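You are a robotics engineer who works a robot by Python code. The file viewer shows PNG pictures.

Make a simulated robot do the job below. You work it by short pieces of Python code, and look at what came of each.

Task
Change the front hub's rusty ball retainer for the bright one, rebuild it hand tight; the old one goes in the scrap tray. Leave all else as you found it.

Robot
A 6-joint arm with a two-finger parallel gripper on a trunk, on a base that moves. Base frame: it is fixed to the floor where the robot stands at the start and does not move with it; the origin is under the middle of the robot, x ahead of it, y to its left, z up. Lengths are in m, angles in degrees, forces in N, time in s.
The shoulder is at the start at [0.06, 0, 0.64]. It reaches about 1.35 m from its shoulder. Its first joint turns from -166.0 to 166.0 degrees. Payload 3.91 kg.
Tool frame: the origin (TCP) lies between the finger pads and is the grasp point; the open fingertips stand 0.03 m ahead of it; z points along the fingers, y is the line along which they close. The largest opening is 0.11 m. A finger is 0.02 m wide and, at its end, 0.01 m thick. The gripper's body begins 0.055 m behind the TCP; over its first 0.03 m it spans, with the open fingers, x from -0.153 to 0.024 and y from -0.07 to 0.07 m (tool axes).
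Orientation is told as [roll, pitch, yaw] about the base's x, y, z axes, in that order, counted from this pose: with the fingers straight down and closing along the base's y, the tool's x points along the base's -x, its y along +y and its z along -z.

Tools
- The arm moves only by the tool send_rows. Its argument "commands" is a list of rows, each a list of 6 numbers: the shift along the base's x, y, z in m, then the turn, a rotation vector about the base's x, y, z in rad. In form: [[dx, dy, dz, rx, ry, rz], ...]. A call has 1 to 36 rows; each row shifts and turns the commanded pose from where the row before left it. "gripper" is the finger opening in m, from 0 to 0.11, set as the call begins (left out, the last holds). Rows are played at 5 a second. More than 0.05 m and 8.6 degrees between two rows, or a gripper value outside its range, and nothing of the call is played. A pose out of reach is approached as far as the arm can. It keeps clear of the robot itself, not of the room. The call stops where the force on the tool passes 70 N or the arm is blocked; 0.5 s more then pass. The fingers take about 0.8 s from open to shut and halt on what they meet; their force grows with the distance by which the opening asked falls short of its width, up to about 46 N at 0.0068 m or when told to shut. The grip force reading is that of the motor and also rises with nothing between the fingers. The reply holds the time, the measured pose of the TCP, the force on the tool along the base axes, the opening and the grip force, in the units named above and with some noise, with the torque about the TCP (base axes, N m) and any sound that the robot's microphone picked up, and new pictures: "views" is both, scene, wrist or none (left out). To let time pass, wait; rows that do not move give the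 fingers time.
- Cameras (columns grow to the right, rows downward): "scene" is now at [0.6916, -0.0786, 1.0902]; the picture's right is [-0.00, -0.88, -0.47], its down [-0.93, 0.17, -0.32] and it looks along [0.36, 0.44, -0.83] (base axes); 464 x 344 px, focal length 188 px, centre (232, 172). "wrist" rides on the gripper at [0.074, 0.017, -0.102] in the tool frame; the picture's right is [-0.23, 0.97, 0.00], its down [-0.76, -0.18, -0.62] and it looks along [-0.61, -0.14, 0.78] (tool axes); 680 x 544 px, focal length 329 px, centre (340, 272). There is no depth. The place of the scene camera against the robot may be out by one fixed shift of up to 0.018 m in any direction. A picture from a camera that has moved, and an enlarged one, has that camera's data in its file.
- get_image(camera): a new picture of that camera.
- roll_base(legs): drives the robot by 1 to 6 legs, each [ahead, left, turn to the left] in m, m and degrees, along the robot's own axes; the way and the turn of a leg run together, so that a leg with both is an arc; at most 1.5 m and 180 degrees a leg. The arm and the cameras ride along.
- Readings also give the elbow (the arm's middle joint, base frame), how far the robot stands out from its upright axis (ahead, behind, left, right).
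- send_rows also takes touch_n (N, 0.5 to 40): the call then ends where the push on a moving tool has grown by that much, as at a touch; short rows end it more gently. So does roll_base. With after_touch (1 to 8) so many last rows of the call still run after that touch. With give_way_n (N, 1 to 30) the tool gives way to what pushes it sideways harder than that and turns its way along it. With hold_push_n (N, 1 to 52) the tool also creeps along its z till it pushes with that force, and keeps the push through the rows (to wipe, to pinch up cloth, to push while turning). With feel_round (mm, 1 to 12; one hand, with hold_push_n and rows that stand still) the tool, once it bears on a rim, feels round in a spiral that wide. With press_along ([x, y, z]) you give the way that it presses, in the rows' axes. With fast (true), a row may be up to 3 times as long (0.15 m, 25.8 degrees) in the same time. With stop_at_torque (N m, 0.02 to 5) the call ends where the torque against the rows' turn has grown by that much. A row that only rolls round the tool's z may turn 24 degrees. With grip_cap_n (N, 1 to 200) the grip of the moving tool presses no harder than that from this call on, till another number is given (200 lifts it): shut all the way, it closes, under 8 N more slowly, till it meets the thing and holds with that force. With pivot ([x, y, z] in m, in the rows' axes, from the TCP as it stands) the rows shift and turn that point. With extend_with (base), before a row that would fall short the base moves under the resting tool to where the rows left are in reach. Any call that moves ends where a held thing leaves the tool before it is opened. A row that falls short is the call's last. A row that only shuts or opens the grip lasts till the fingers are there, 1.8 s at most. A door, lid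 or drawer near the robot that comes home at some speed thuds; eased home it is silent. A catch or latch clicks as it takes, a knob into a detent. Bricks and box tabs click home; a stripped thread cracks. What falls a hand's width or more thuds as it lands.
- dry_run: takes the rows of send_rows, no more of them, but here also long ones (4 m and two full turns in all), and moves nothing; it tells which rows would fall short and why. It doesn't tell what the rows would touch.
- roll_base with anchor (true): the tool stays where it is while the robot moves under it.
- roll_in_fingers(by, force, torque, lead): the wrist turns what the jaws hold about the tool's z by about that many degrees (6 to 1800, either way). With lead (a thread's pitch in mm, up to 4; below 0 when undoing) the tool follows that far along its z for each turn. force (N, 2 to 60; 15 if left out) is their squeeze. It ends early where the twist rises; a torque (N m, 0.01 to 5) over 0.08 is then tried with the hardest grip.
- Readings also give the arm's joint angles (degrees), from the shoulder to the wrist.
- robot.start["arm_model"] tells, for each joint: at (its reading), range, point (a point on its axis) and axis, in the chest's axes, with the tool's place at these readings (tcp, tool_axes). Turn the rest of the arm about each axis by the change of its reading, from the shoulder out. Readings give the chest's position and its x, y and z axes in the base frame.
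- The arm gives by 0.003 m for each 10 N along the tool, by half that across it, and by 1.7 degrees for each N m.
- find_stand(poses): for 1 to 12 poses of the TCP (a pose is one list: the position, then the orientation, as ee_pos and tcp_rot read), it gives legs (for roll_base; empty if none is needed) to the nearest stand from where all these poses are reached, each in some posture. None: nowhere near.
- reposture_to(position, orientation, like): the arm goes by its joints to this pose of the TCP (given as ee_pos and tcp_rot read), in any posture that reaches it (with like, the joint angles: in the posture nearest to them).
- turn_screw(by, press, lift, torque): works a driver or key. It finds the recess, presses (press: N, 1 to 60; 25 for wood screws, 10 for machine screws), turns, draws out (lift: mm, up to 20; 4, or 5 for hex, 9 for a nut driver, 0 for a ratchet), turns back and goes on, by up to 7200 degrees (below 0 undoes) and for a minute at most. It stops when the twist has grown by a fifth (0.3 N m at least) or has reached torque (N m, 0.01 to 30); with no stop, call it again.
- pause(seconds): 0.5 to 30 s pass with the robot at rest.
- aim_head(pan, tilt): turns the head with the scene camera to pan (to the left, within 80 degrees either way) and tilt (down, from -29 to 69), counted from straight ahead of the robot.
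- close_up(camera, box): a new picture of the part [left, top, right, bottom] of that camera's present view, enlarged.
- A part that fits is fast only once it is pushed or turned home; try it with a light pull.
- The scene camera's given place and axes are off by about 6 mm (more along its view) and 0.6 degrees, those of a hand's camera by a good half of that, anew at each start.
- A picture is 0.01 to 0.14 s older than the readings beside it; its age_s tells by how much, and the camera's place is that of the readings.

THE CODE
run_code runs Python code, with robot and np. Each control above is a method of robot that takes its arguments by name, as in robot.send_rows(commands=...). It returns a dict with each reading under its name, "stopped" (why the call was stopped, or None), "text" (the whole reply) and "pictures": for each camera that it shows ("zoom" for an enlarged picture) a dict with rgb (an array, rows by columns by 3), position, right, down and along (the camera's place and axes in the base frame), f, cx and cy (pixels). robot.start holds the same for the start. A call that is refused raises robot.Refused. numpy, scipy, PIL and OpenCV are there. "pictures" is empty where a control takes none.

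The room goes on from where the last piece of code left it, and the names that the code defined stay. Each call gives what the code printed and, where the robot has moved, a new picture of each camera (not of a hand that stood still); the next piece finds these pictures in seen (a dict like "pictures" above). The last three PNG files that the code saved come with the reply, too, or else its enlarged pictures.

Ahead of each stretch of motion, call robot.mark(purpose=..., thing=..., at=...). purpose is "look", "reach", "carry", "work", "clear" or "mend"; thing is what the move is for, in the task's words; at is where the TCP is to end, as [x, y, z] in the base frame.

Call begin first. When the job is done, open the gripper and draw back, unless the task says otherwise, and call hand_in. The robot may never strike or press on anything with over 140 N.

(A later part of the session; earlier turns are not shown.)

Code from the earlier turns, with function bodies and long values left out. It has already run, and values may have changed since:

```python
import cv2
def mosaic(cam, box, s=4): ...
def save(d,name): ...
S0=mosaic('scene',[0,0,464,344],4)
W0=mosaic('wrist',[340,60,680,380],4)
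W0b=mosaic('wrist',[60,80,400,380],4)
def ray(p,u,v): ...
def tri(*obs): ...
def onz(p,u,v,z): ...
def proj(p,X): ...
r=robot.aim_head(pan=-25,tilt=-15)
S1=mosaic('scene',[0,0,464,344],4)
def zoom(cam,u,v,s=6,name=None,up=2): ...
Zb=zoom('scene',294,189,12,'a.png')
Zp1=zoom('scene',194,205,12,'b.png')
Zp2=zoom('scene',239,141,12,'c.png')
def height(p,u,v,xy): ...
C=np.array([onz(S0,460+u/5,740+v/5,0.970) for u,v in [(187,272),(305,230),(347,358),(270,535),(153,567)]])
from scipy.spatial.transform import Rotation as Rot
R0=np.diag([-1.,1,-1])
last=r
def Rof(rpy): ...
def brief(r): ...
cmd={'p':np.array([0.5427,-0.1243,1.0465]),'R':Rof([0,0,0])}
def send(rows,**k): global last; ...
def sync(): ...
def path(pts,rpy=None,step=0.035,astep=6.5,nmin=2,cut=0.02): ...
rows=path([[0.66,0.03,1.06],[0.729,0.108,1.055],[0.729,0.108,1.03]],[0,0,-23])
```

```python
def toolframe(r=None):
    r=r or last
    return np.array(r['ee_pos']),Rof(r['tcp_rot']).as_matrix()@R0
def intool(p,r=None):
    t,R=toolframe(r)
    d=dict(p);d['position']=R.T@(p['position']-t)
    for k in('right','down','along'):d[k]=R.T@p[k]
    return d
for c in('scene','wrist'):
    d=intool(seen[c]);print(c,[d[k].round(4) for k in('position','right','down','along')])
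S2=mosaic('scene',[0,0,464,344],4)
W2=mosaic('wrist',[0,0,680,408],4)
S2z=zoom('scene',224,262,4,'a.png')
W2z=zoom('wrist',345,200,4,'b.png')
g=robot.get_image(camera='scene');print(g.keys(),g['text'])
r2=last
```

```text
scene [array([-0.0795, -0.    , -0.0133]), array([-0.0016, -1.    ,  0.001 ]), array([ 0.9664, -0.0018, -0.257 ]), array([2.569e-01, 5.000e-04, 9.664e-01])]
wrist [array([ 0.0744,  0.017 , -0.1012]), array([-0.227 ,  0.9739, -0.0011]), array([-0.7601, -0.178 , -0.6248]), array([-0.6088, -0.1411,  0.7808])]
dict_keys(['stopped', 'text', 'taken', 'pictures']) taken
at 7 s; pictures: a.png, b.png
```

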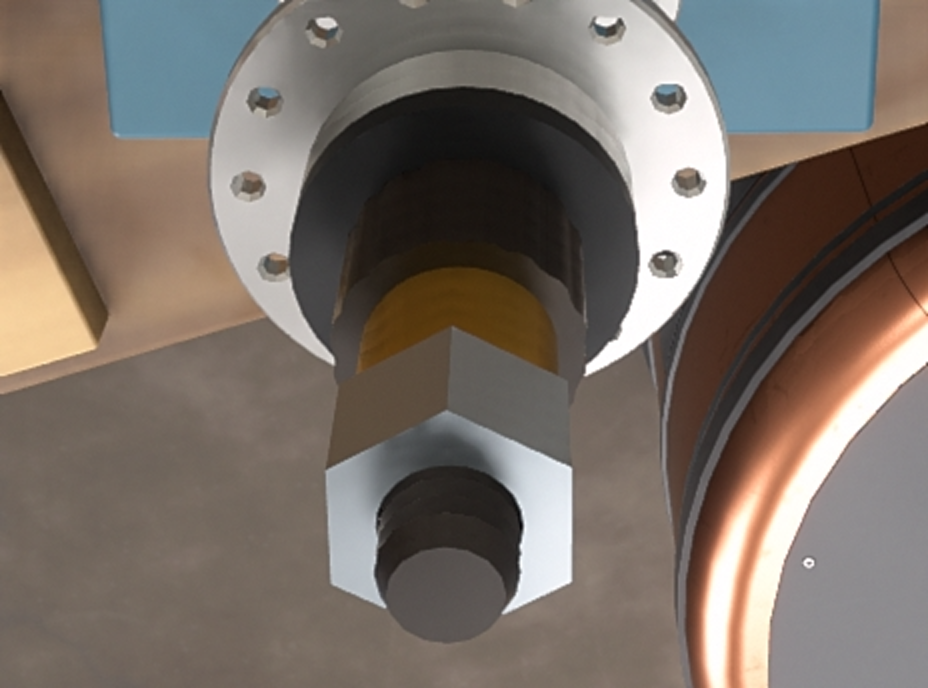

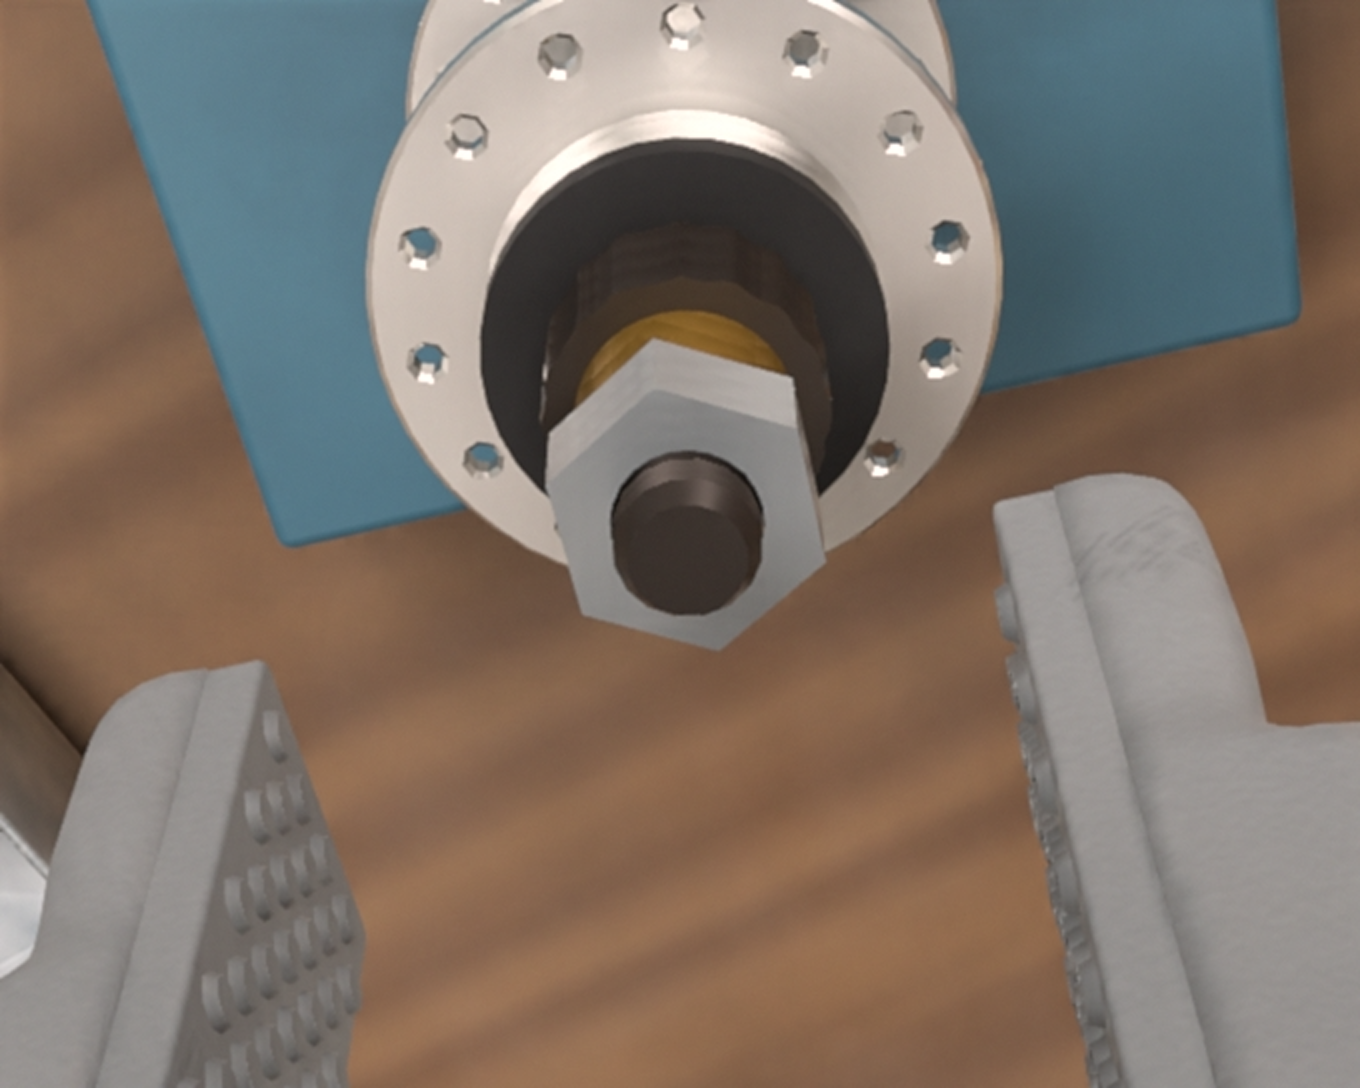

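```python
save(S2,'S2.png');save(W2,'W2.png')
```

```text
at 7 s; pictures: S2.png
```

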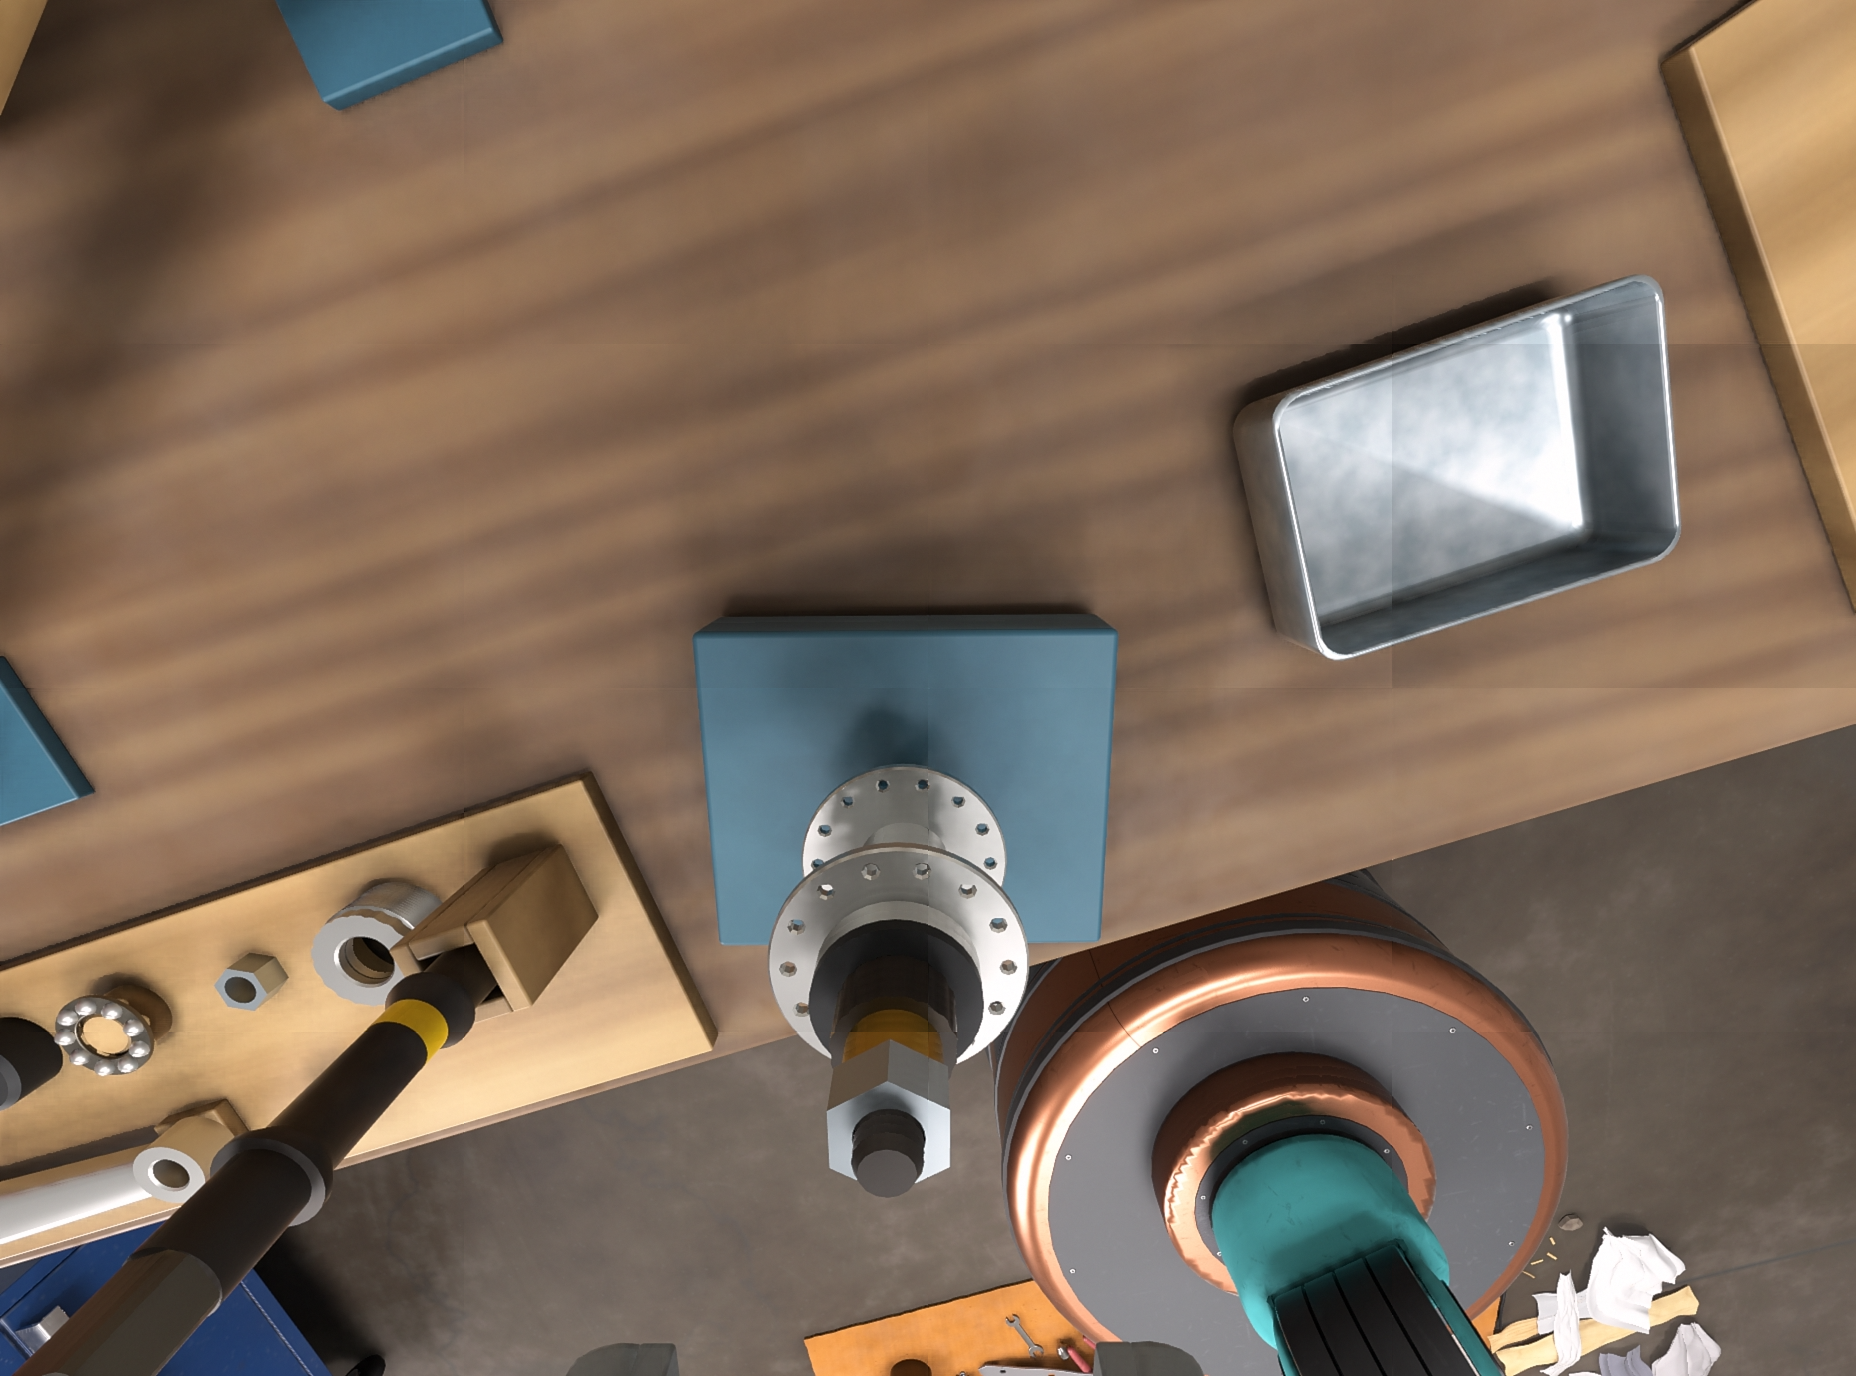

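```python
def crop(p,l,t,r_,b,up=1):
    d=dict(p);d['rgb']=p['rgb'][t:b,l:r_]
    if up!=1:d['rgb']=cv2.resize(d['rgb'],None,fx=up,fy=up,interpolation=cv2.INTER_CUBIC)
    d['f']=p['f']*up;d['cx']=(p['cx']-l)*up;d['cy']=(p['cy']-t)*up;return d
W2a=crop(W2,0,700,1200,1632);W2b=crop(W2,900,0,2300,1250)
save(W2a,'a.png');save(W2b,'b.png')
```

```text
at 7 s; pictures: a.png, b.png
```

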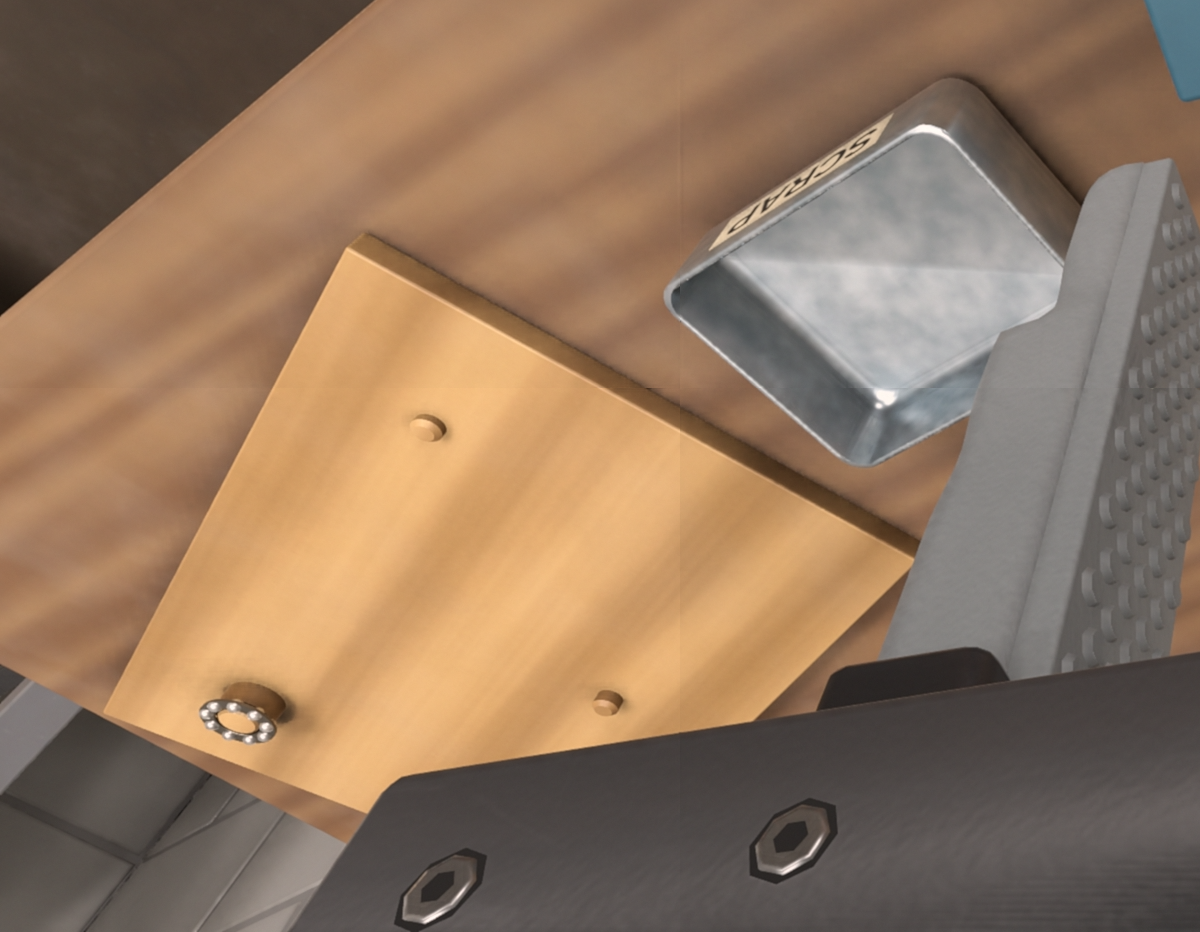

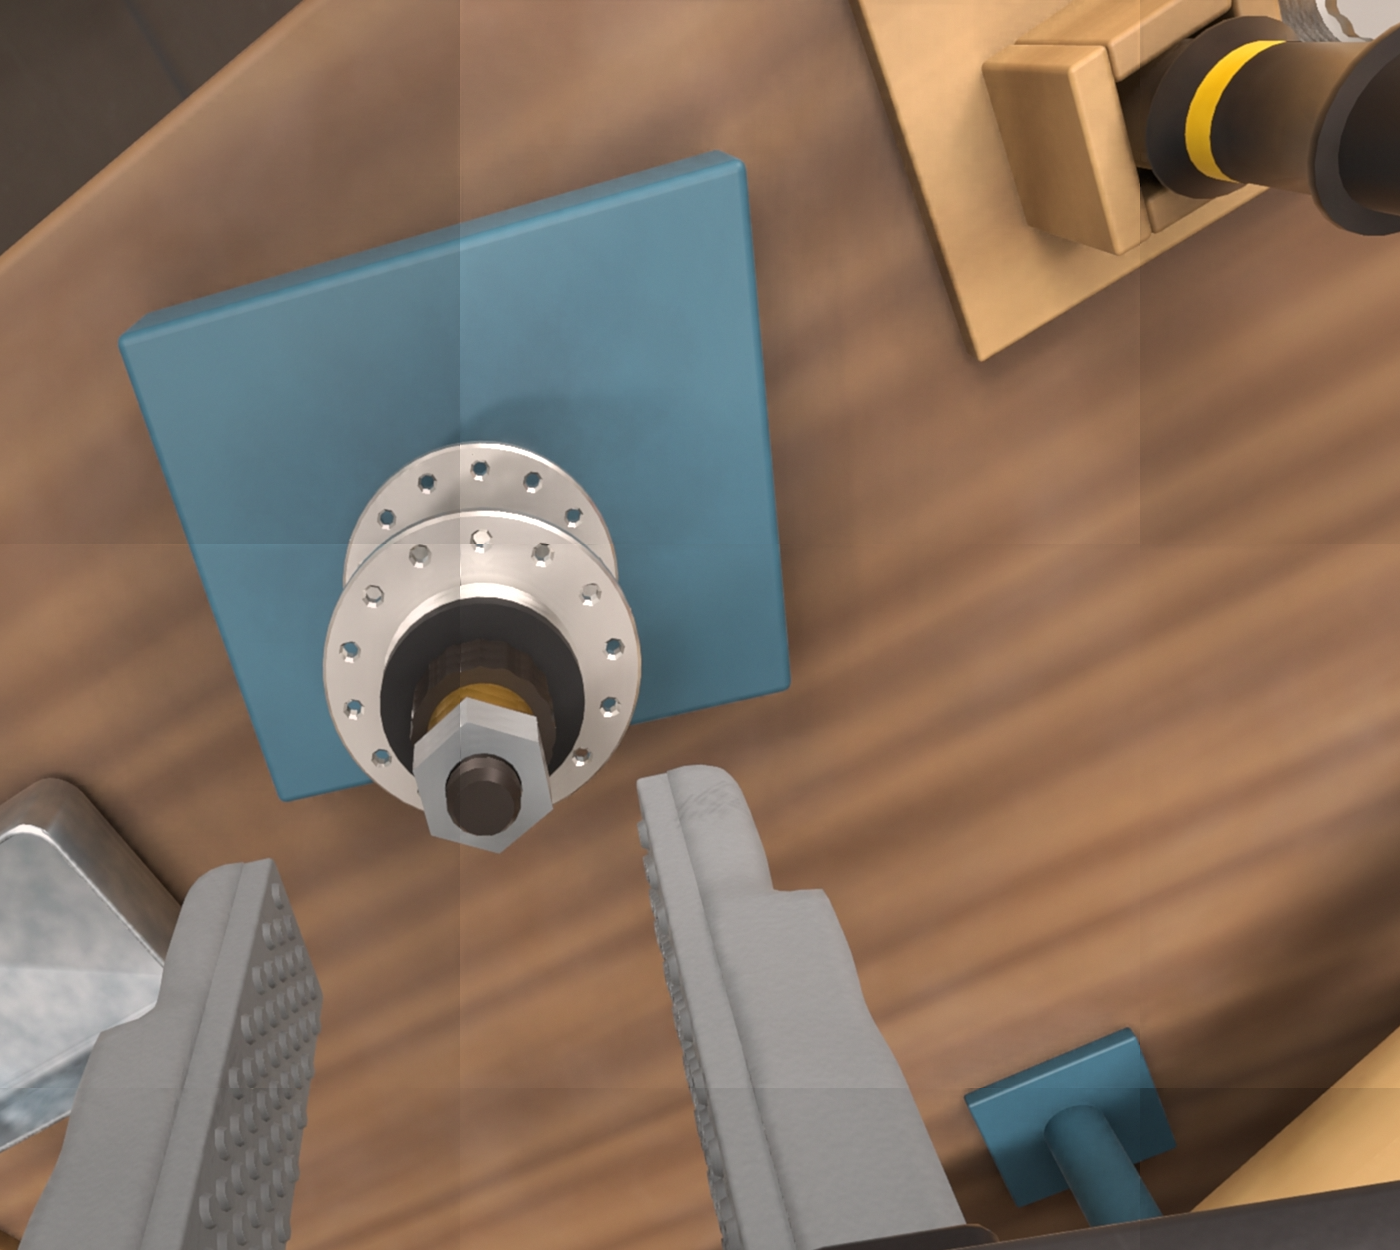

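```python
from scipy.optimize import least_squares
S0c=crop(S0,460,740,700,940,5)
def tag(p,cam,r,pose): p['cam']=cam;p['r']={k:r[k] for k in('ee_pos','tcp_rot','finger_gap')};p['pose']=pose;return p
for p in(S0,S0c):tag(p,'scene',robot.start,0)
for p in(W0,W0b):tag(p,'wrist',robot.start,0)
for p in(S1,Zb,Zp1,Zp2):tag(p,'scene',r,1)
for p in(S2,S2z):tag(p,'scene',r2,2)
for p in(W2,W2a,W2b,W2z):tag(p,'wrist',r2,2)
OBS={
'A':[(S0,848,1057),(W0,897,560),(S2,1100,941),(W2b,120,342)],
'B':[(S0,645,932),(W0,1315,630),(S2,720,944),(W2b,744,163)],
'C':[(S0,729,726),(S2,694,633),(W2b,790,688)],
'D':[(S0,932,794),(S2,1117,631),(W2b,283,801)],
'nf':[(S2z,449,410),(W2z,720,651),(S0c,305,230)],
'nfr':[(S2z,571,467),(W2z,583,614),(S0c,347,358)],
'nnr':[(S2z,571,582),(W2z,546,481),(S0c,270,535)],
'nfl':[(S2z,326,469),(W2z,826,561),(S0c,187,272)],
'nnl':[(S2z,331,583),(W2z,799,429)],
'nn':[(W2z,655,390),(S0c,153,567)],
'axle':[(S2z,448,594),(W2z,690,556),(S0c,133,378)],
'bnl':[(S1,635,972),(W0b,1000,623),(W2a,349,248)],
'bfl':[(S0,1477,512),(S1,585,449),(S2,1688,50),(W2a,914,560)],
'bnr':[(S1,1257,829),(W0b,272,907),(W2a,105,711)],
'peg1':[(Zp1,471,342),(W0b,916,782),(W2a,423,430)],
'peg2':[(Zp2,478,318),(W0b,831,1044),(W2a,604,708)],
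'post':[(Zb,480,346),(W2a,236,721)],
'pb':[(S2,581,779),(W2b,981,360)],
'pb2':[(S2,711,1048),(S0,612,1043)],
}
FING=[(W2z,263,660,1,-1),(W2z,365,935,-1,-1),(W2z,993,503,1,1),(W0b,646,600,1,-1),(W0b,714,730,-1,-1),(W0,511,468,1,1),(W0,511,632,-1,1),(S2,674,1344,-1,1),(S2,1097,1342,-1,-1)]
def corr(p,c,dp=None):
    e=c[:6] if p['cam']=='scene' else c[6:12]
    M=np.stack([p['right'],p['down'],p['along']],1)
    pos=p['position']+M@e[:3]+(c[12:15] if p['cam']=='scene' else 0)
    M=M@Rot.from_rotvec(e[3:]).as_matrix()
    if dp is not None:
        t=np.array(p['r']['ee_pos']);Q=Rot.from_rotvec(dp[3:]).as_matrix();pos=t+dp[:3]+Q@(pos-t);M=Q@M
    d=dict(p);d['position']=pos;d['right'],d['down'],d['along']=M.T;return d
def bundle(shift_sd=0.004,verbose=True):
    names=list(OBS);poses=sorted({o[0]['pose'] for n in names for o in OBS[n]})
    def res(x,show=False):
        c=x[:18];D=dict(zip(poses,x[18:18+6*len(poses)].reshape(-1,6)));X=x[18+6*len(poses):].reshape(-1,3);out=[]
        for n,P in zip(names,X):
            for p,u,v in OBS[n]:
                e=(proj(corr(p,c,D[p['pose']]),P)-[u,v])/max(1.5,p['f']/1000);out+=list(e)
                if show and np.abs(e).max()>1.5:print(n,p['cam'],p['pose'],e.round(1))
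        for p,u,v,sx,sy in FING:
            t,R=toolframe(p['r']);P=t+R@[sx*(0.01+c[15]),sy*(p['r']['finger_gap']/2+c[16]),0.03+c[17]]
            e=(proj(corr(p,c),P)-[u,v])/max(2,p['f']/600);out+=list(e)
            if show and np.abs(e).max()>1.5:print('finger',p['cam'],p['pose'],e.round(1))
        sd=[.005,.005,.008,.01,.01,.01,.003,.003,.004,.006,.006,.006]+[shift_sd]*3+[.001,.001,.001]
        out+=list(c/sd)
        for k in poses: out+=list(D[k]/np.array([.0003]*3+[.001]*3))
        return np.array(out)
    x0=np.r_[np.zeros(18+6*len(poses)),np.concatenate([tri(*OBS[n])[0] for n in names])]
    s=least_squares(res,x0,loss='soft_l1',x_scale=0.001);res(s.x,True)
    c=s.x[:18];X=dict(zip(names,s.x[18+6*len(poses):].reshape(-1,3)))
    sd=np.sqrt(np.diag(np.linalg.inv(s.jac.T@s.jac)))
    if verbose:
        print('cost',s.cost,len(s.fun)-len(x0));print((c*1000).round(1).reshape(-1,3).tolist());print((sd[:18]*1000).round(1))
        for n in names:print(n,X[n].round(4))
    return c,X
CAL,X=bundle(0.005)
CAL,X=bundle(0.0001)
```

```text
D scene 0 [1.8 1.4]
peg2 wrist 0 [-1.7  0.4]
finger wrist 2 [2.3 2.4]
finger wrist 2 [2.7 4.5]
finger wrist 2 [1.2 3.2]
finger wrist 0 [-3.6 -2.7]
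finger wrist 0 [-1.7 -0.7]
finger wrist 0 [-1.6 -1.5]
finger wrist 0 [-2.1 -0.5]
cost 40.62026390481472 71
[[-1.3, -1.8, -18.4], [5.5, 3.7, 4.0], [-0.5, -1.5, -0.6], [-2.9, -5.9, -1.1], [0.8, -6.2, -6.3], [-0.0, 0.5, -0.2]]
[1.1 1.  0.8 3.5 2.8 1.7 0.4 0.8 1.  3.3 1.9 1.8 0.8 1.3 1.2 0.3 0.2 1. ]
A [0.6622 0.0729 0.8499]
B [0.7081 0.1817 0.8487]
C [0.7984 0.1435 0.8492]
D [0.7525 0.0354 0.8515]
nf [0.739  0.1049 0.9706]
nfr [0.7312 0.0991 0.9705]
nnr [0.722  0.103  0.9704]
nfl [0.7378 0.1147 0.9705]
nnl [0.7288 0.1185 0.9705]
nn [0.721  0.1124 0.9705]
axle [0.7299 0.1088 0.9758]
bnl [ 0.6567 -0.1874  0.8301]
bfl [ 0.8313 -0.1552  0.829 ]
bnr [ 0.7081 -0.458   0.8323]
peg1 [ 0.7039 -0.2284  0.8343]
peg2 [ 0.8137 -0.2989  0.8362]
post [ 0.7369 -0.4028  0.8433]
pb [0.7693 0.2066 0.828 ]
pb2 [0.6616 0.2151 0.829 ]
A scene 0 [-1.7  0.1]
bnl scene 1 [ 0.7 -1.6]
bfl scene 1 [0.  1.6]
bfl scene 2 [ 2.  -0.6]
bfl wrist 2 [ 2.7 -3. ]
finger wrist 2 [2.1 2.7]
finger wrist 2 [2.5 4.5]
finger wrist 2 [0.8 3.5]
finger wrist 0 [-4.4 -2.2]
finger wrist 0 [-2.3 -0.6]
finger wrist 0 [-1.3 -1.6]
finger wrist 0 [-1.8 -0.8]
cost 58.1795942987615 71
[[3.8, -4.4, -19.5], [3.8, 3.5, 2.0], [-0.4, 2.2, -5.5], [-6.4, -6.5, -0.3], [-0.0, -0.0, -0.0], [-0.1, 0.4, -7.3]]
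[0.3 0.7 0.8 3.5 2.9 2.1 0.4 0.8 0.8 3.8 2.2 2.  0.1 0.1 0.1 0.3 0.2 0.7]
A [0.6631 0.073  0.8581]
B [0.7085 0.1809 0.8575]
C [0.798  0.143  0.8582]
D [0.7527 0.036  0.86  ]
nf [0.7392 0.1049 0.9778]
nfr [0.7314 0.0991 0.9777]
nnr [0.7223 0.103  0.9776]
nfl [0.7379 0.1146 0.9777]
nnl [0.729  0.1184 0.9777]
nn [0.7213 0.1124 0.9777]
axle [0.7301 0.1088 0.983 ]
bnl [ 0.6573 -0.1861  0.8385]
bfl [ 0.8313 -0.1531  0.8372]
bnr [ 0.7087 -0.4566  0.8408]
peg1 [ 0.7044 -0.227   0.8427]
peg2 [ 0.814  -0.2972  0.8452]
post [ 0.7376 -0.4022  0.8515]
pb [0.7691 0.2054 0.8376]
pb2 [0.6621 0.2142 0.8375]
at 7 s; pictures: none, as the robot has not moved
```

```python
def settle(s=0.5):
    global last
    last=robot.pause(seconds=s);brief(last);return last
settle()
for i in range(3):
  for c in('scene','wrist'):
    p=robot.get_image(camera=c)['pictures'][c]
    d=intool(p);print(c,p['position'],[d[k].round(4) for k in('position','right','along')])
print(W2z['position'],S2z['position'])
d=intool(W0,robot.start);print([d[k].round(4) for k in('position','right','along')])
```

```text
t 7.5 pos [0.728, 0.1089, 1.0323] rot [-0.2, 0.2, -23.2] F [-0.2, 0.3, 0.2] M [-0.04, 0.01, 0.0] gap 0.0398 gf 0.0 stop None
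   > mean force: [0.36, 0.14, 0.26]
scene [0.8011 0.0775 1.0453] [array([-0.0795, -0.0001, -0.0133]), array([-1.7e-03, -1.0e+00,  9.0e-04]), array([2.568e-01, 4.000e-04, 9.664e-01])]
wrist [0.6668 0.154  1.1337] [array([ 0.0744,  0.017 , -0.1012]), array([-0.227 ,  0.9739, -0.001 ]), array([-0.6089, -0.1411,  0.7807])]
scene [0.8011 0.0775 1.0453] [array([-0.0795, -0.0001, -0.0133]), array([-1.7e-03, -1.0e+00,  9.0e-04]), array([2.568e-01, 4.000e-04, 9.664e-01])]
wrist [0.6668 0.154  1.1337] [array([ 0.0744,  0.017 , -0.1012]), array([-0.227 ,  0.9739, -0.001 ]), array([-0.6089, -0.1411,  0.7807])]
scene [0.8011 0.0775 1.0453] [array([-0.0795, -0.0001, -0.0133]), array([-1.7e-03, -1.0e+00,  9.0e-04]), array([2.568e-01, 4.000e-04, 9.664e-01])]
wrist [0.6668 0.154  1.1337] [array([ 0.0744,  0.017 , -0.1012]), array([-0.227 ,  0.9739, -0.001 ]), array([-0.6089, -0.1411,  0.7807])]
[0.6669 0.1538 1.1332] [0.8012 0.0774 1.0448]
[array([ 0.0731,  0.0177, -0.1017]), array([-2.259e-01,  9.741e-01, -8.000e-04]), array([-0.6085, -0.1405,  0.7811])]
at 8 s; pictures: scene, wrist
```

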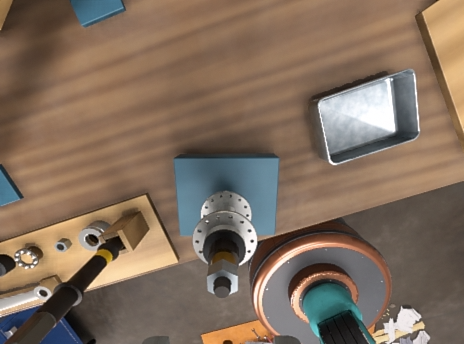

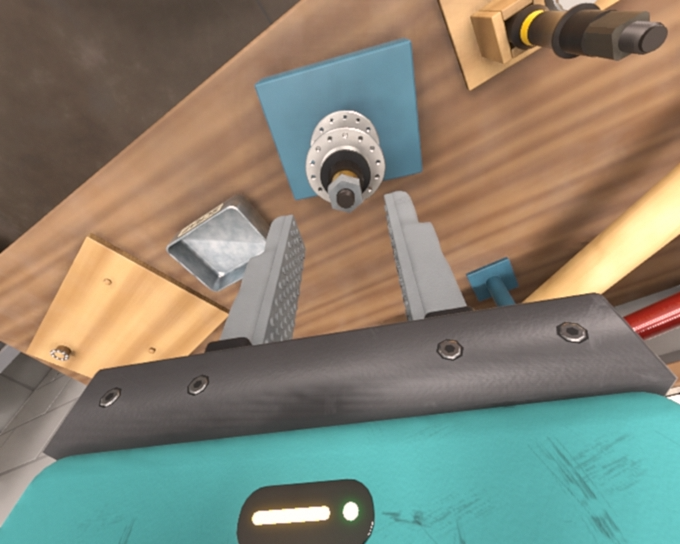

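```python
d=intool(W2z,r2);WP=d['position'];WM=np.stack([d['right'],d['down'],d['along']],1)
def camtool(w,gap):
    M=np.stack([w['right'],w['down'],w['along']],1);R=Rot.from_matrix(M@WM.T).as_matrix()
    return {'ee_pos':w['position']-R@WP,'tcp_rot':Rot.from_matrix(R@R0).as_euler('xyz',degrees=True),'finger_gap':gap}
q=camtool(W0,0.11);print(q)
for p in(W0,W0b,S0,S0c):p['r']=q
CAL,X=bundle(0.0001)
CAL,X=bundle(0.005)
```

```text
{'ee_pos': array([ 0.54393606, -0.12342434,  1.04696203]), 'tcp_rot': array([-0.0123183 ,  0.03135996,  0.06785733]), 'finger_gap': 0.11}
A scene 0 [-1.7  0.2]
bfl scene 1 [0. 2.]
bfl scene 2 [ 2.3 -0.9]
bfl wrist 2 [ 2.5 -3.3]
cost 38.95465875751492 71
[[3.8, -4.9, -19.5], [3.5, 2.1, 2.7], [-0.1, 3.0, -5.5], [-4.7, -6.1, 0.1], [0.0, -0.0, -0.0], [-0.3, 0.6, -6.7]]
[0.3 0.6 0.8 3.3 2.6 2.1 0.4 0.8 0.7 3.6 2.  1.7 0.1 0.1 0.1 0.1 0.2 0.7]
A [0.6635 0.0733 0.858 ]
B [0.709  0.1814 0.8574]
C [0.7986 0.1433 0.8581]
D [0.7532 0.0362 0.86  ]
nf [0.7398 0.1049 0.9779]
nfr [0.732  0.0992 0.9778]
nnr [0.7228 0.103  0.9776]
nfl [0.7385 0.1147 0.9778]
nnl [0.7296 0.1185 0.9778]
nn [0.7219 0.1125 0.9777]
axle [0.7307 0.1088 0.9831]
bnl [ 0.6576 -0.1858  0.8384]
bfl [ 0.8316 -0.1528  0.8369]
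bnr [ 0.709  -0.4567  0.8401]
peg1 [ 0.7048 -0.2268  0.8425]
peg2 [ 0.8145 -0.2971  0.8447]
post [ 0.738  -0.4022  0.8509]
pb [0.7697 0.206  0.8372]
pb2 [0.6625 0.2147 0.8374]
A scene 0 [-1.6  0. ]
D scene 0 [1.7 1.4]
peg2 wrist 0 [-1.6  0.5]
cost 21.584271472207277 71
[[-1.1, -1.7, -18.4], [5.3, 1.6, 4.5], [-0.2, -0.5, -0.8], [-1.7, -5.5, -0.4], [1.5, -6.3, -5.8], [-0.2, 0.7, -0.2]]
[1.1 1.  0.8 3.3 2.6 1.7 0.3 0.8 0.9 3.1 1.8 1.6 0.8 1.3 1.2 0.1 0.2 1. ]
A [0.6629 0.0732 0.8505]
B [0.7088 0.182  0.8494]
C [0.7991 0.1438 0.8498]
D [0.7531 0.0357 0.852 ]
nf [0.7396 0.1049 0.9712]
nfr [0.7319 0.0991 0.9711]
nnr [0.7227 0.103  0.971 ]
nfl [0.7384 0.1147 0.9711]
nnl [0.7295 0.1185 0.9711]
nn [0.7217 0.1125 0.9711]
axle [0.7306 0.1088 0.9765]
bnl [ 0.6572 -0.1872  0.8304]
bfl [ 0.8318 -0.1548  0.8292]
bnr [ 0.7087 -0.4581  0.832 ]
peg1 [ 0.7045 -0.2282  0.8345]
peg2 [ 0.8143 -0.2988  0.8362]
post [ 0.7375 -0.4026  0.8433]
pb [0.77   0.207  0.8285]
pb2 [0.6623 0.2157 0.8295]
at 8 s; pictures: none, as the robot has not moved
```

```python
AX=np.array([0.7306,0.1088])
def K(p): return corr(p,CAL)
print('nut bottom',height(K(S2z),452,326,X['nf'][:2]),height(K(S0c),474,378,X['nfr'][:2]),height(K(W2z),655,338,X['nn'][:2]))
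def circ(c,z,rad,n=180):
    a=np.linspace(0,2*np.pi,n);return np.c_[c[0]+rad*np.cos(a),c[1]+rad*np.sin(a),np.full(n,z)]
def fitring(obs,z0,r0,c=None):
    def f(x):
        cc=x[2:] if c is None else c
        out=[]
        for p,u,v in obs:
            o,d=ray(K(p),u,v);P=o+d*(x[0]-o[2])/d[2];out.append(np.linalg.norm(P[:2]-cc)-x[1])
        return np.array(out)*1000
    s=least_squares(f,[z0,r0]+([] if c is not None else list(AX)),x_scale=0.001);return s.x.round(4),s.fun.round(2)
print('spacer bottom',fitring([(S2z,458,267),(S2z,365,330),(S2z,553,335),(W2z,688,310),(S0c,585,400),(S0c,540,530),(S0c,460,582)],0.95,0.008,AX))
print('cone top',fitring([(S2z,460,241),(W2z,688,279),(S0c,612,400),(S0c,560,560),(S0c,470,625),(S0c,530,275)],0.95,0.01,AX))
print('cone bottom',fitring([(S2z,463,160),(W2z,688,226),(S0c,765,420),(S0c,720,570),(S0c,640,640),(S0c,715,315)],0.94,0.01,AX))
print('cap top',fitring([(S0c,828,420),(S0c,770,610),(S0c,620,733),(S0c,700,231),(S2z,290,260),(S2z,638,260),(W2z,481,340),(W2z,889,340)],0.94,0.016,AX))
print('cap bottom',fitring([(S0c,866,420),(S0c,800,610),(S2z,465,87),(W2z,688,138),(S0c,760,238)],0.94,0.016,AX))
print('cup bottom',fitring([(S0c,945,420),(S0c,880,610),(S2z,465,50),(W2z,688,110),(S0c,840,255)],0.93,0.016,AX))
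print('flange',fitring([(S0c,1087,420),(S0c,720,908),(S0c,880,129),(S2z,209,170),(S2z,729,170),(W2z,368,280),(W2z,1000,280)],0.92,0.028,AX))
```

```text
nut bottom [0.7397 0.1051 0.9631] [0.732  0.0991 0.9633] [0.7218 0.1126 0.9621]
spacer bottom (array([0.9544, 0.008 ]), array([ 0.17, -0.01, -0.33,  0.27, -0.05, -0.12,  0.05]))
cone top (array([0.9543, 0.0104]), array([ 0.05,  0.01, -0.32,  0.23,  0.18, -0.15]))
cone bottom (array([0.9435, 0.0103]), array([ 0.01, -0.11, -0.01,  0.  ,  0.06,  0.04]))
cap top (array([0.9431, 0.0153]), array([-0.14,  0.06,  0.28, -0.02,  0.02, -0.21,  0.  , -0.01]))
cap bottom (array([0.9409, 0.0156]), array([ 0.31, -0.43,  0.14,  0.07, -0.1 ]))
cup bottom (array([0.9352, 0.0158]), array([ 0.67, -0.74,  0.15,  0.02, -0.1 ]))
flange (array([0.9317, 0.0247]), array([-0.05,  0.23, -0.11, -0.03, -0.09,  0.05, -0.01]))
at 8 s; pictures: none, as the robot has not moved
```

```python
print('spindle top',tri((K(W2),655*4,37*4),(K(S0),218,822)))
def goto(pts,rpy,off=None,**k):
    # aim so that the measured pose ends at the goal
    pk={a:k.pop(a) for a in('step','astep','nmin','cut') if a in k}
    e=cmd['p']-np.array(last['ee_pos']) if off is None else np.array(off)
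    Re=cmd['R']*Rof(last['tcp_rot']).inv()
    rr=(Re*Rof(rpy)).as_euler('xyz',degrees=True)
    return send(path([np.array(p)+e for p in pts],rr,**pk),**k)
npose=[2]
def look(P=None,s=4,ws=4):
    npose[0]+=1;out=[]
    if P is None:
        t,R=toolframe();P=t+R@[0,0,0.03]
    for c,n,k in(('scene','a.png',s),('wrist','b.png',ws)):
        p=tag(dict(robot.get_image(camera=c)['pictures'][c]),c,last,npose[0])
        u,v=proj(K(p),P);out.append(tag(zoom(c,u,v,k,n,up=2 if c=='scene' else 1.5),c,last,npose[0]))
    print('camtool-ee',((camtool(out[1],0)['ee_pos']-last['ee_pos'])*1000).round(1))
    return out
robot.mark(purpose='reach',thing='front hub locknut',at=[0.7306,0.1088,0.994])
last=robot.aim_head(pan=0,tilt=22)
goto([[*AX,0.994]],[0,0,-23],gripper=0.028,step=0.015)
S3,W3=look()
```

```text
spindle top (array([0.7392, 0.2395, 0.9879]), [0.0003, 0.0003])
t 9.9 pos [0.7302, 0.1085, 0.9915] rot [0.2, -0.4, -23.1] F [0.4, -0.2, -0.3] M [-0.02, 0.0, 0.01] gap 0.0276 gf 0.1 stop None
   > joints allow a turn about the tool's z of: [140.0, -200.0]
camtool-ee [-0.1  0.5  1.7]
at 10 s; pictures: scene, wrist, a.png, b.png
```

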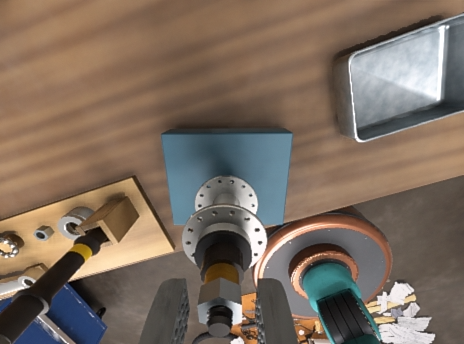

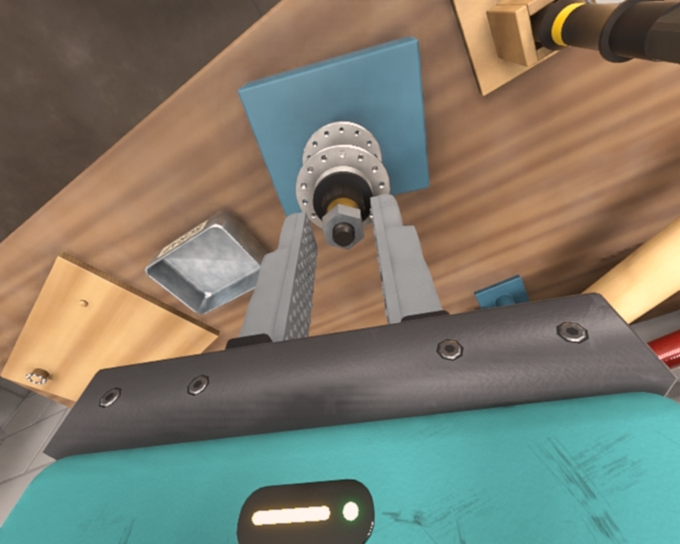

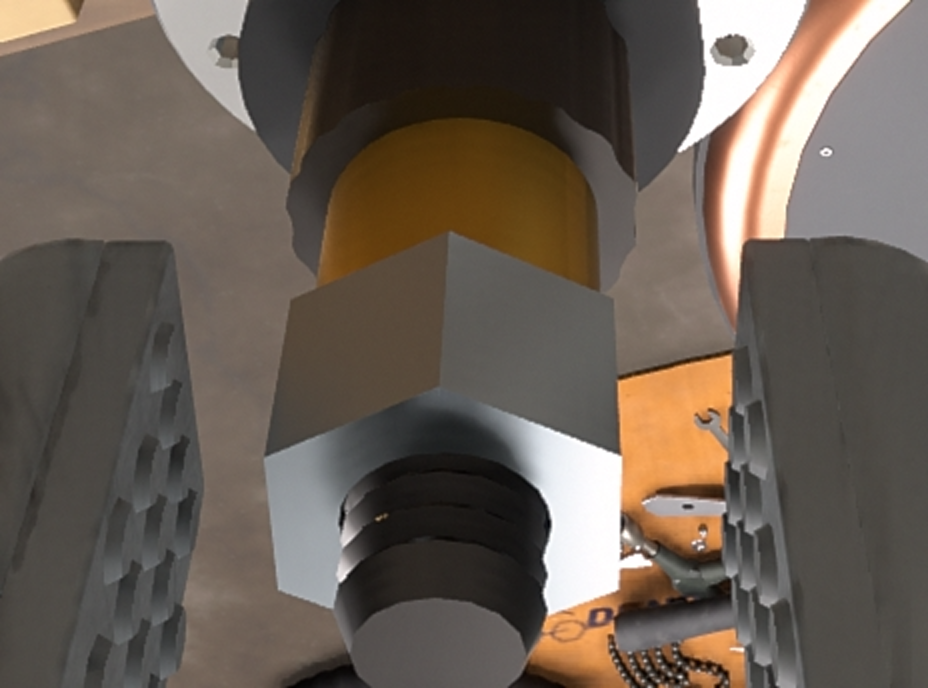

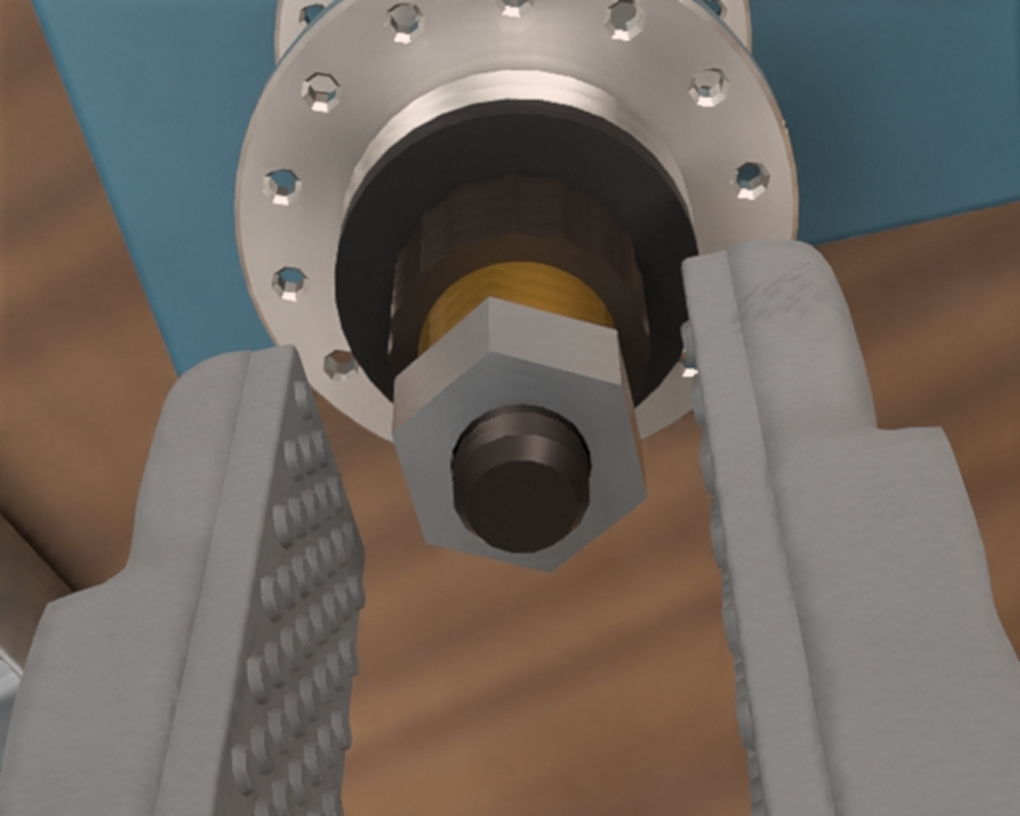

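```python
new={'nf':[(S3,441,385),(W3,552,572)],'nfr':[(S3,620,456),(W3,427,543)],'nnr':[(S3,618,591),(W3,392,429)],'nfl':[(S3,264,458),(W3,647,496)],'nnl':[(S3,279,591),(W3,620,384)],'axle':[(W3,522,505)],'nn':[(W3,489,351)]}
for n in new:
    if len(new[n])==2:print(n,tri(*[(K(p),u,v) for p,u,v in new[n]]),X[n].round(4))
    OBS[n]+=new[n]
q=camtool(W3,0.0276);print(q,cmd['p'],cmd['R'].as_euler('xyz',degrees=True))
S3['r']=W3['r']=q
FING+=[(S3,171,241,-1,1),(S3,745,240,-1,-1),(W3,294,345,1,-1),(W3,364,549,-1,-1),(W3,682,261,1,1),(S3,203,478,1,1)]
CAL,X=bundle(0.005)
z=zoom('scene',220,322,8,None,up=2.5);tag(z,'scene',last,3)
im=(255*(z['rgb']/255.)**0.5).astype(np.uint8)
for zz in np.arange(0.970,0.9775,0.001):
    u,v=proj(K(z),[X['axle'][0]+0.0045*np.cos(np.radians(-23)),X['axle'][1]+0.0045*np.sin(np.radians(-23)),zz]);cv2.line(im,(int(u)-8,int(v)),(int(u)+8,int(v)),(255,0,0),1)
save(im,'a.png')
```

```text
nf (array([0.7395, 0.1054, 0.9705]), [0.0003, 0.0003]) [0.7396 0.1049 0.9712]
nfr (array([0.7318, 0.0995, 0.9705]), [0.0001, 0.0001]) [0.7319 0.0991 0.9711]
nnr (array([0.7224, 0.1034, 0.9704]), [0.0002, 0.0002]) [0.7227 0.103  0.971 ]
nfl (array([0.7382, 0.1152, 0.9705]), [0.0002, 0.0002]) [0.7384 0.1147 0.9711]
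nnl (array([0.7291, 0.1189, 0.9705]), [0.0002, 0.0002]) [0.7295 0.1185 0.9711]
{'ee_pos': array([0.73013207, 0.1090247 , 0.99324111]), 'tcp_rot': array([  0.21757968,  -0.23496343, -23.15453871]), 'finger_gap': 0.0276} [0.7316 0.1079 0.9918] [  0.19930188  -0.2006957  -22.80069812]
A scene 0 [-1.7  0. ]
D scene 0 [1.7 1.6]
nf wrist 3 [-1.6  0.1]
nfr wrist 2 [ 1.5 -0.2]
peg2 wrist 0 [-1.7  0.6]
finger wrist 0 [-0.3 -2.3]
finger scene 2 [ 2.2 -1.9]
finger scene 2 [ 2.9 -1.2]
finger scene 3 [-0.4  4.7]
cost 39.94920527391867 107
[[-2.3, -0.8, -17.0], [4.5, 1.0, 3.2], [-0.5, 0.1, -1.1], [0.7, -3.5, 1.0], [2.2, -7.4, -4.4], [-0.4, 0.8, -0.2]]
[1.2 0.9 0.8 2.9 2.6 1.6 0.3 0.8 0.9 3.  1.8 1.6 0.8 1.3 1.2 0.1 0.1 1. ]
A [0.6627 0.0737 0.8506]
B [0.7085 0.1826 0.8498]
C [0.7988 0.1444 0.85  ]
D [0.753  0.0363 0.852 ]
nf [0.7396 0.1054 0.9714]
nfr [0.7318 0.0996 0.9714]
nnr [0.7226 0.1035 0.9713]
nfl [0.7383 0.1151 0.9714]
nnl [0.7293 0.1189 0.9714]
nn [0.7216 0.1129 0.9714]
axle [0.7305 0.1093 0.9768]
bnl [ 0.6572 -0.1873  0.8291]
bfl [ 0.8322 -0.1548  0.8282]
bnr [ 0.7092 -0.4597  0.8295]
peg1 [ 0.7046 -0.2285  0.833 ]
peg2 [ 0.8149 -0.2993  0.8344]
post [ 0.738  -0.4041  0.8409]
pb [0.7697 0.2077 0.8289]
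pb2 [0.6619 0.2161 0.8299]
at 10 s; pictures: a.png
```

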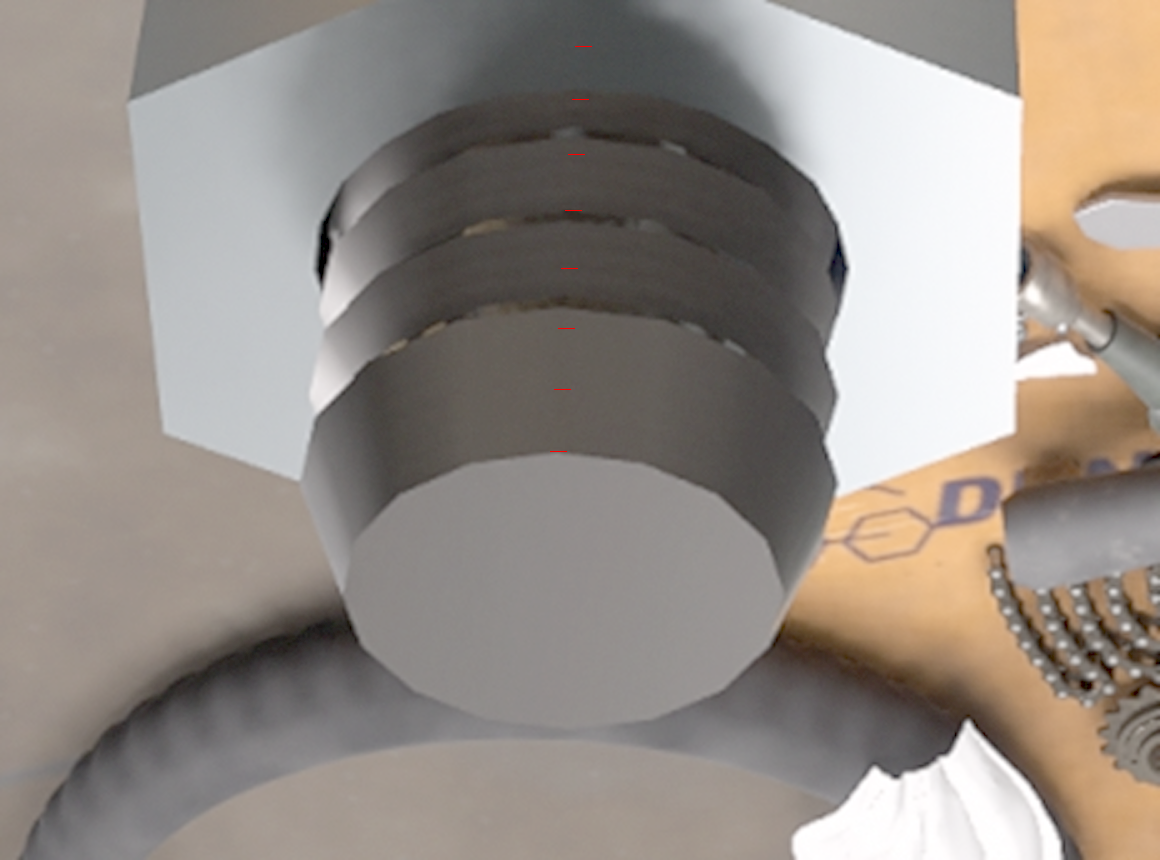

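```python
def T(p): return intool(K(p),p['r'])
N={n:tri(*[(T(p),u,v) for p,u,v in new[n]]) for n in new if len(new[n])==2}
print(N)
cn=(N['nfr'][0]+N['nnl'][0]+N['nfl'][0]+N['nnr'][0])/4;print('nut top centre in tool',cn)
t,R=toolframe(S3['r']);print('base offset',R@cn)
print('axle in cmd coords',cmd['p']+R@cn)
```

```text
{'nf': (array([-0.0098,  0.0005,  0.0221]), [0.0001, 0.0001]), 'nfr': (array([-0.005 , -0.008 ,  0.0221]), [0.0, 0.0]), 'nnr': (array([ 0.0052, -0.008 ,  0.0221]), [0.0, 0.0]), 'nfl': (array([-0.0047,  0.0089,  0.0222]), [0.0, 0.0]), 'nnl': (array([0.005 , 0.0088, 0.0221]), [0.0, 0.0])}
nut top centre in tool [0.000125 0.000425 0.022125]
base offset [ 0.00016864  0.00048149 -0.02212355]
axle in cmd coords [0.73176864 0.10838149 0.96967645]
at 10 s; pictures: none, as the robot has not moved
```

```python
send([[0.0002,0.0005,0.0008,0,0,0]],gripper=0.023)
robot.mark(purpose='work',thing='front hub locknut',at=[0.7305,0.1093,0.9955])
def roll(**k):
    global last
    last=robot.roll_in_fingers(**k);brief(last);print(last['joint angles']);return last
roll(by=-360,force=20,torque=1.2,lead=-1.5)
S4,W4=look()
```

```text
t 10.5 pos [0.7279, 0.1079, 0.9922] rot [0.2, -0.2, -22.6] F [-0.1, 0.3, -0.6] M [0.04, 0.02, 0.01] gap 0.0229 gf 0.0 stop None
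   > joints allow a turn about the tool's z of: [140.0, -200.0]
t 28.0 pos [0.7306, 0.1085, 0.9953] rot [-0.3, 0.2, 156.9] F [0.0, -0.7, 0.7] M [0.0, 0.03, 0.0] gap 0.0264 gf 0.1 stop None
   > mean force: [0.79, 0.52, 0.73]
   > fingers rolled: -360.0
   > strokes: 3
[-9.1, 7.6, 0.0, 89.1, 0.2, 82.9, -147.6]
camtool-ee [-0.5  0.7  1.3]
at 28 s; pictures: scene, wrist, a.png, b.png
```

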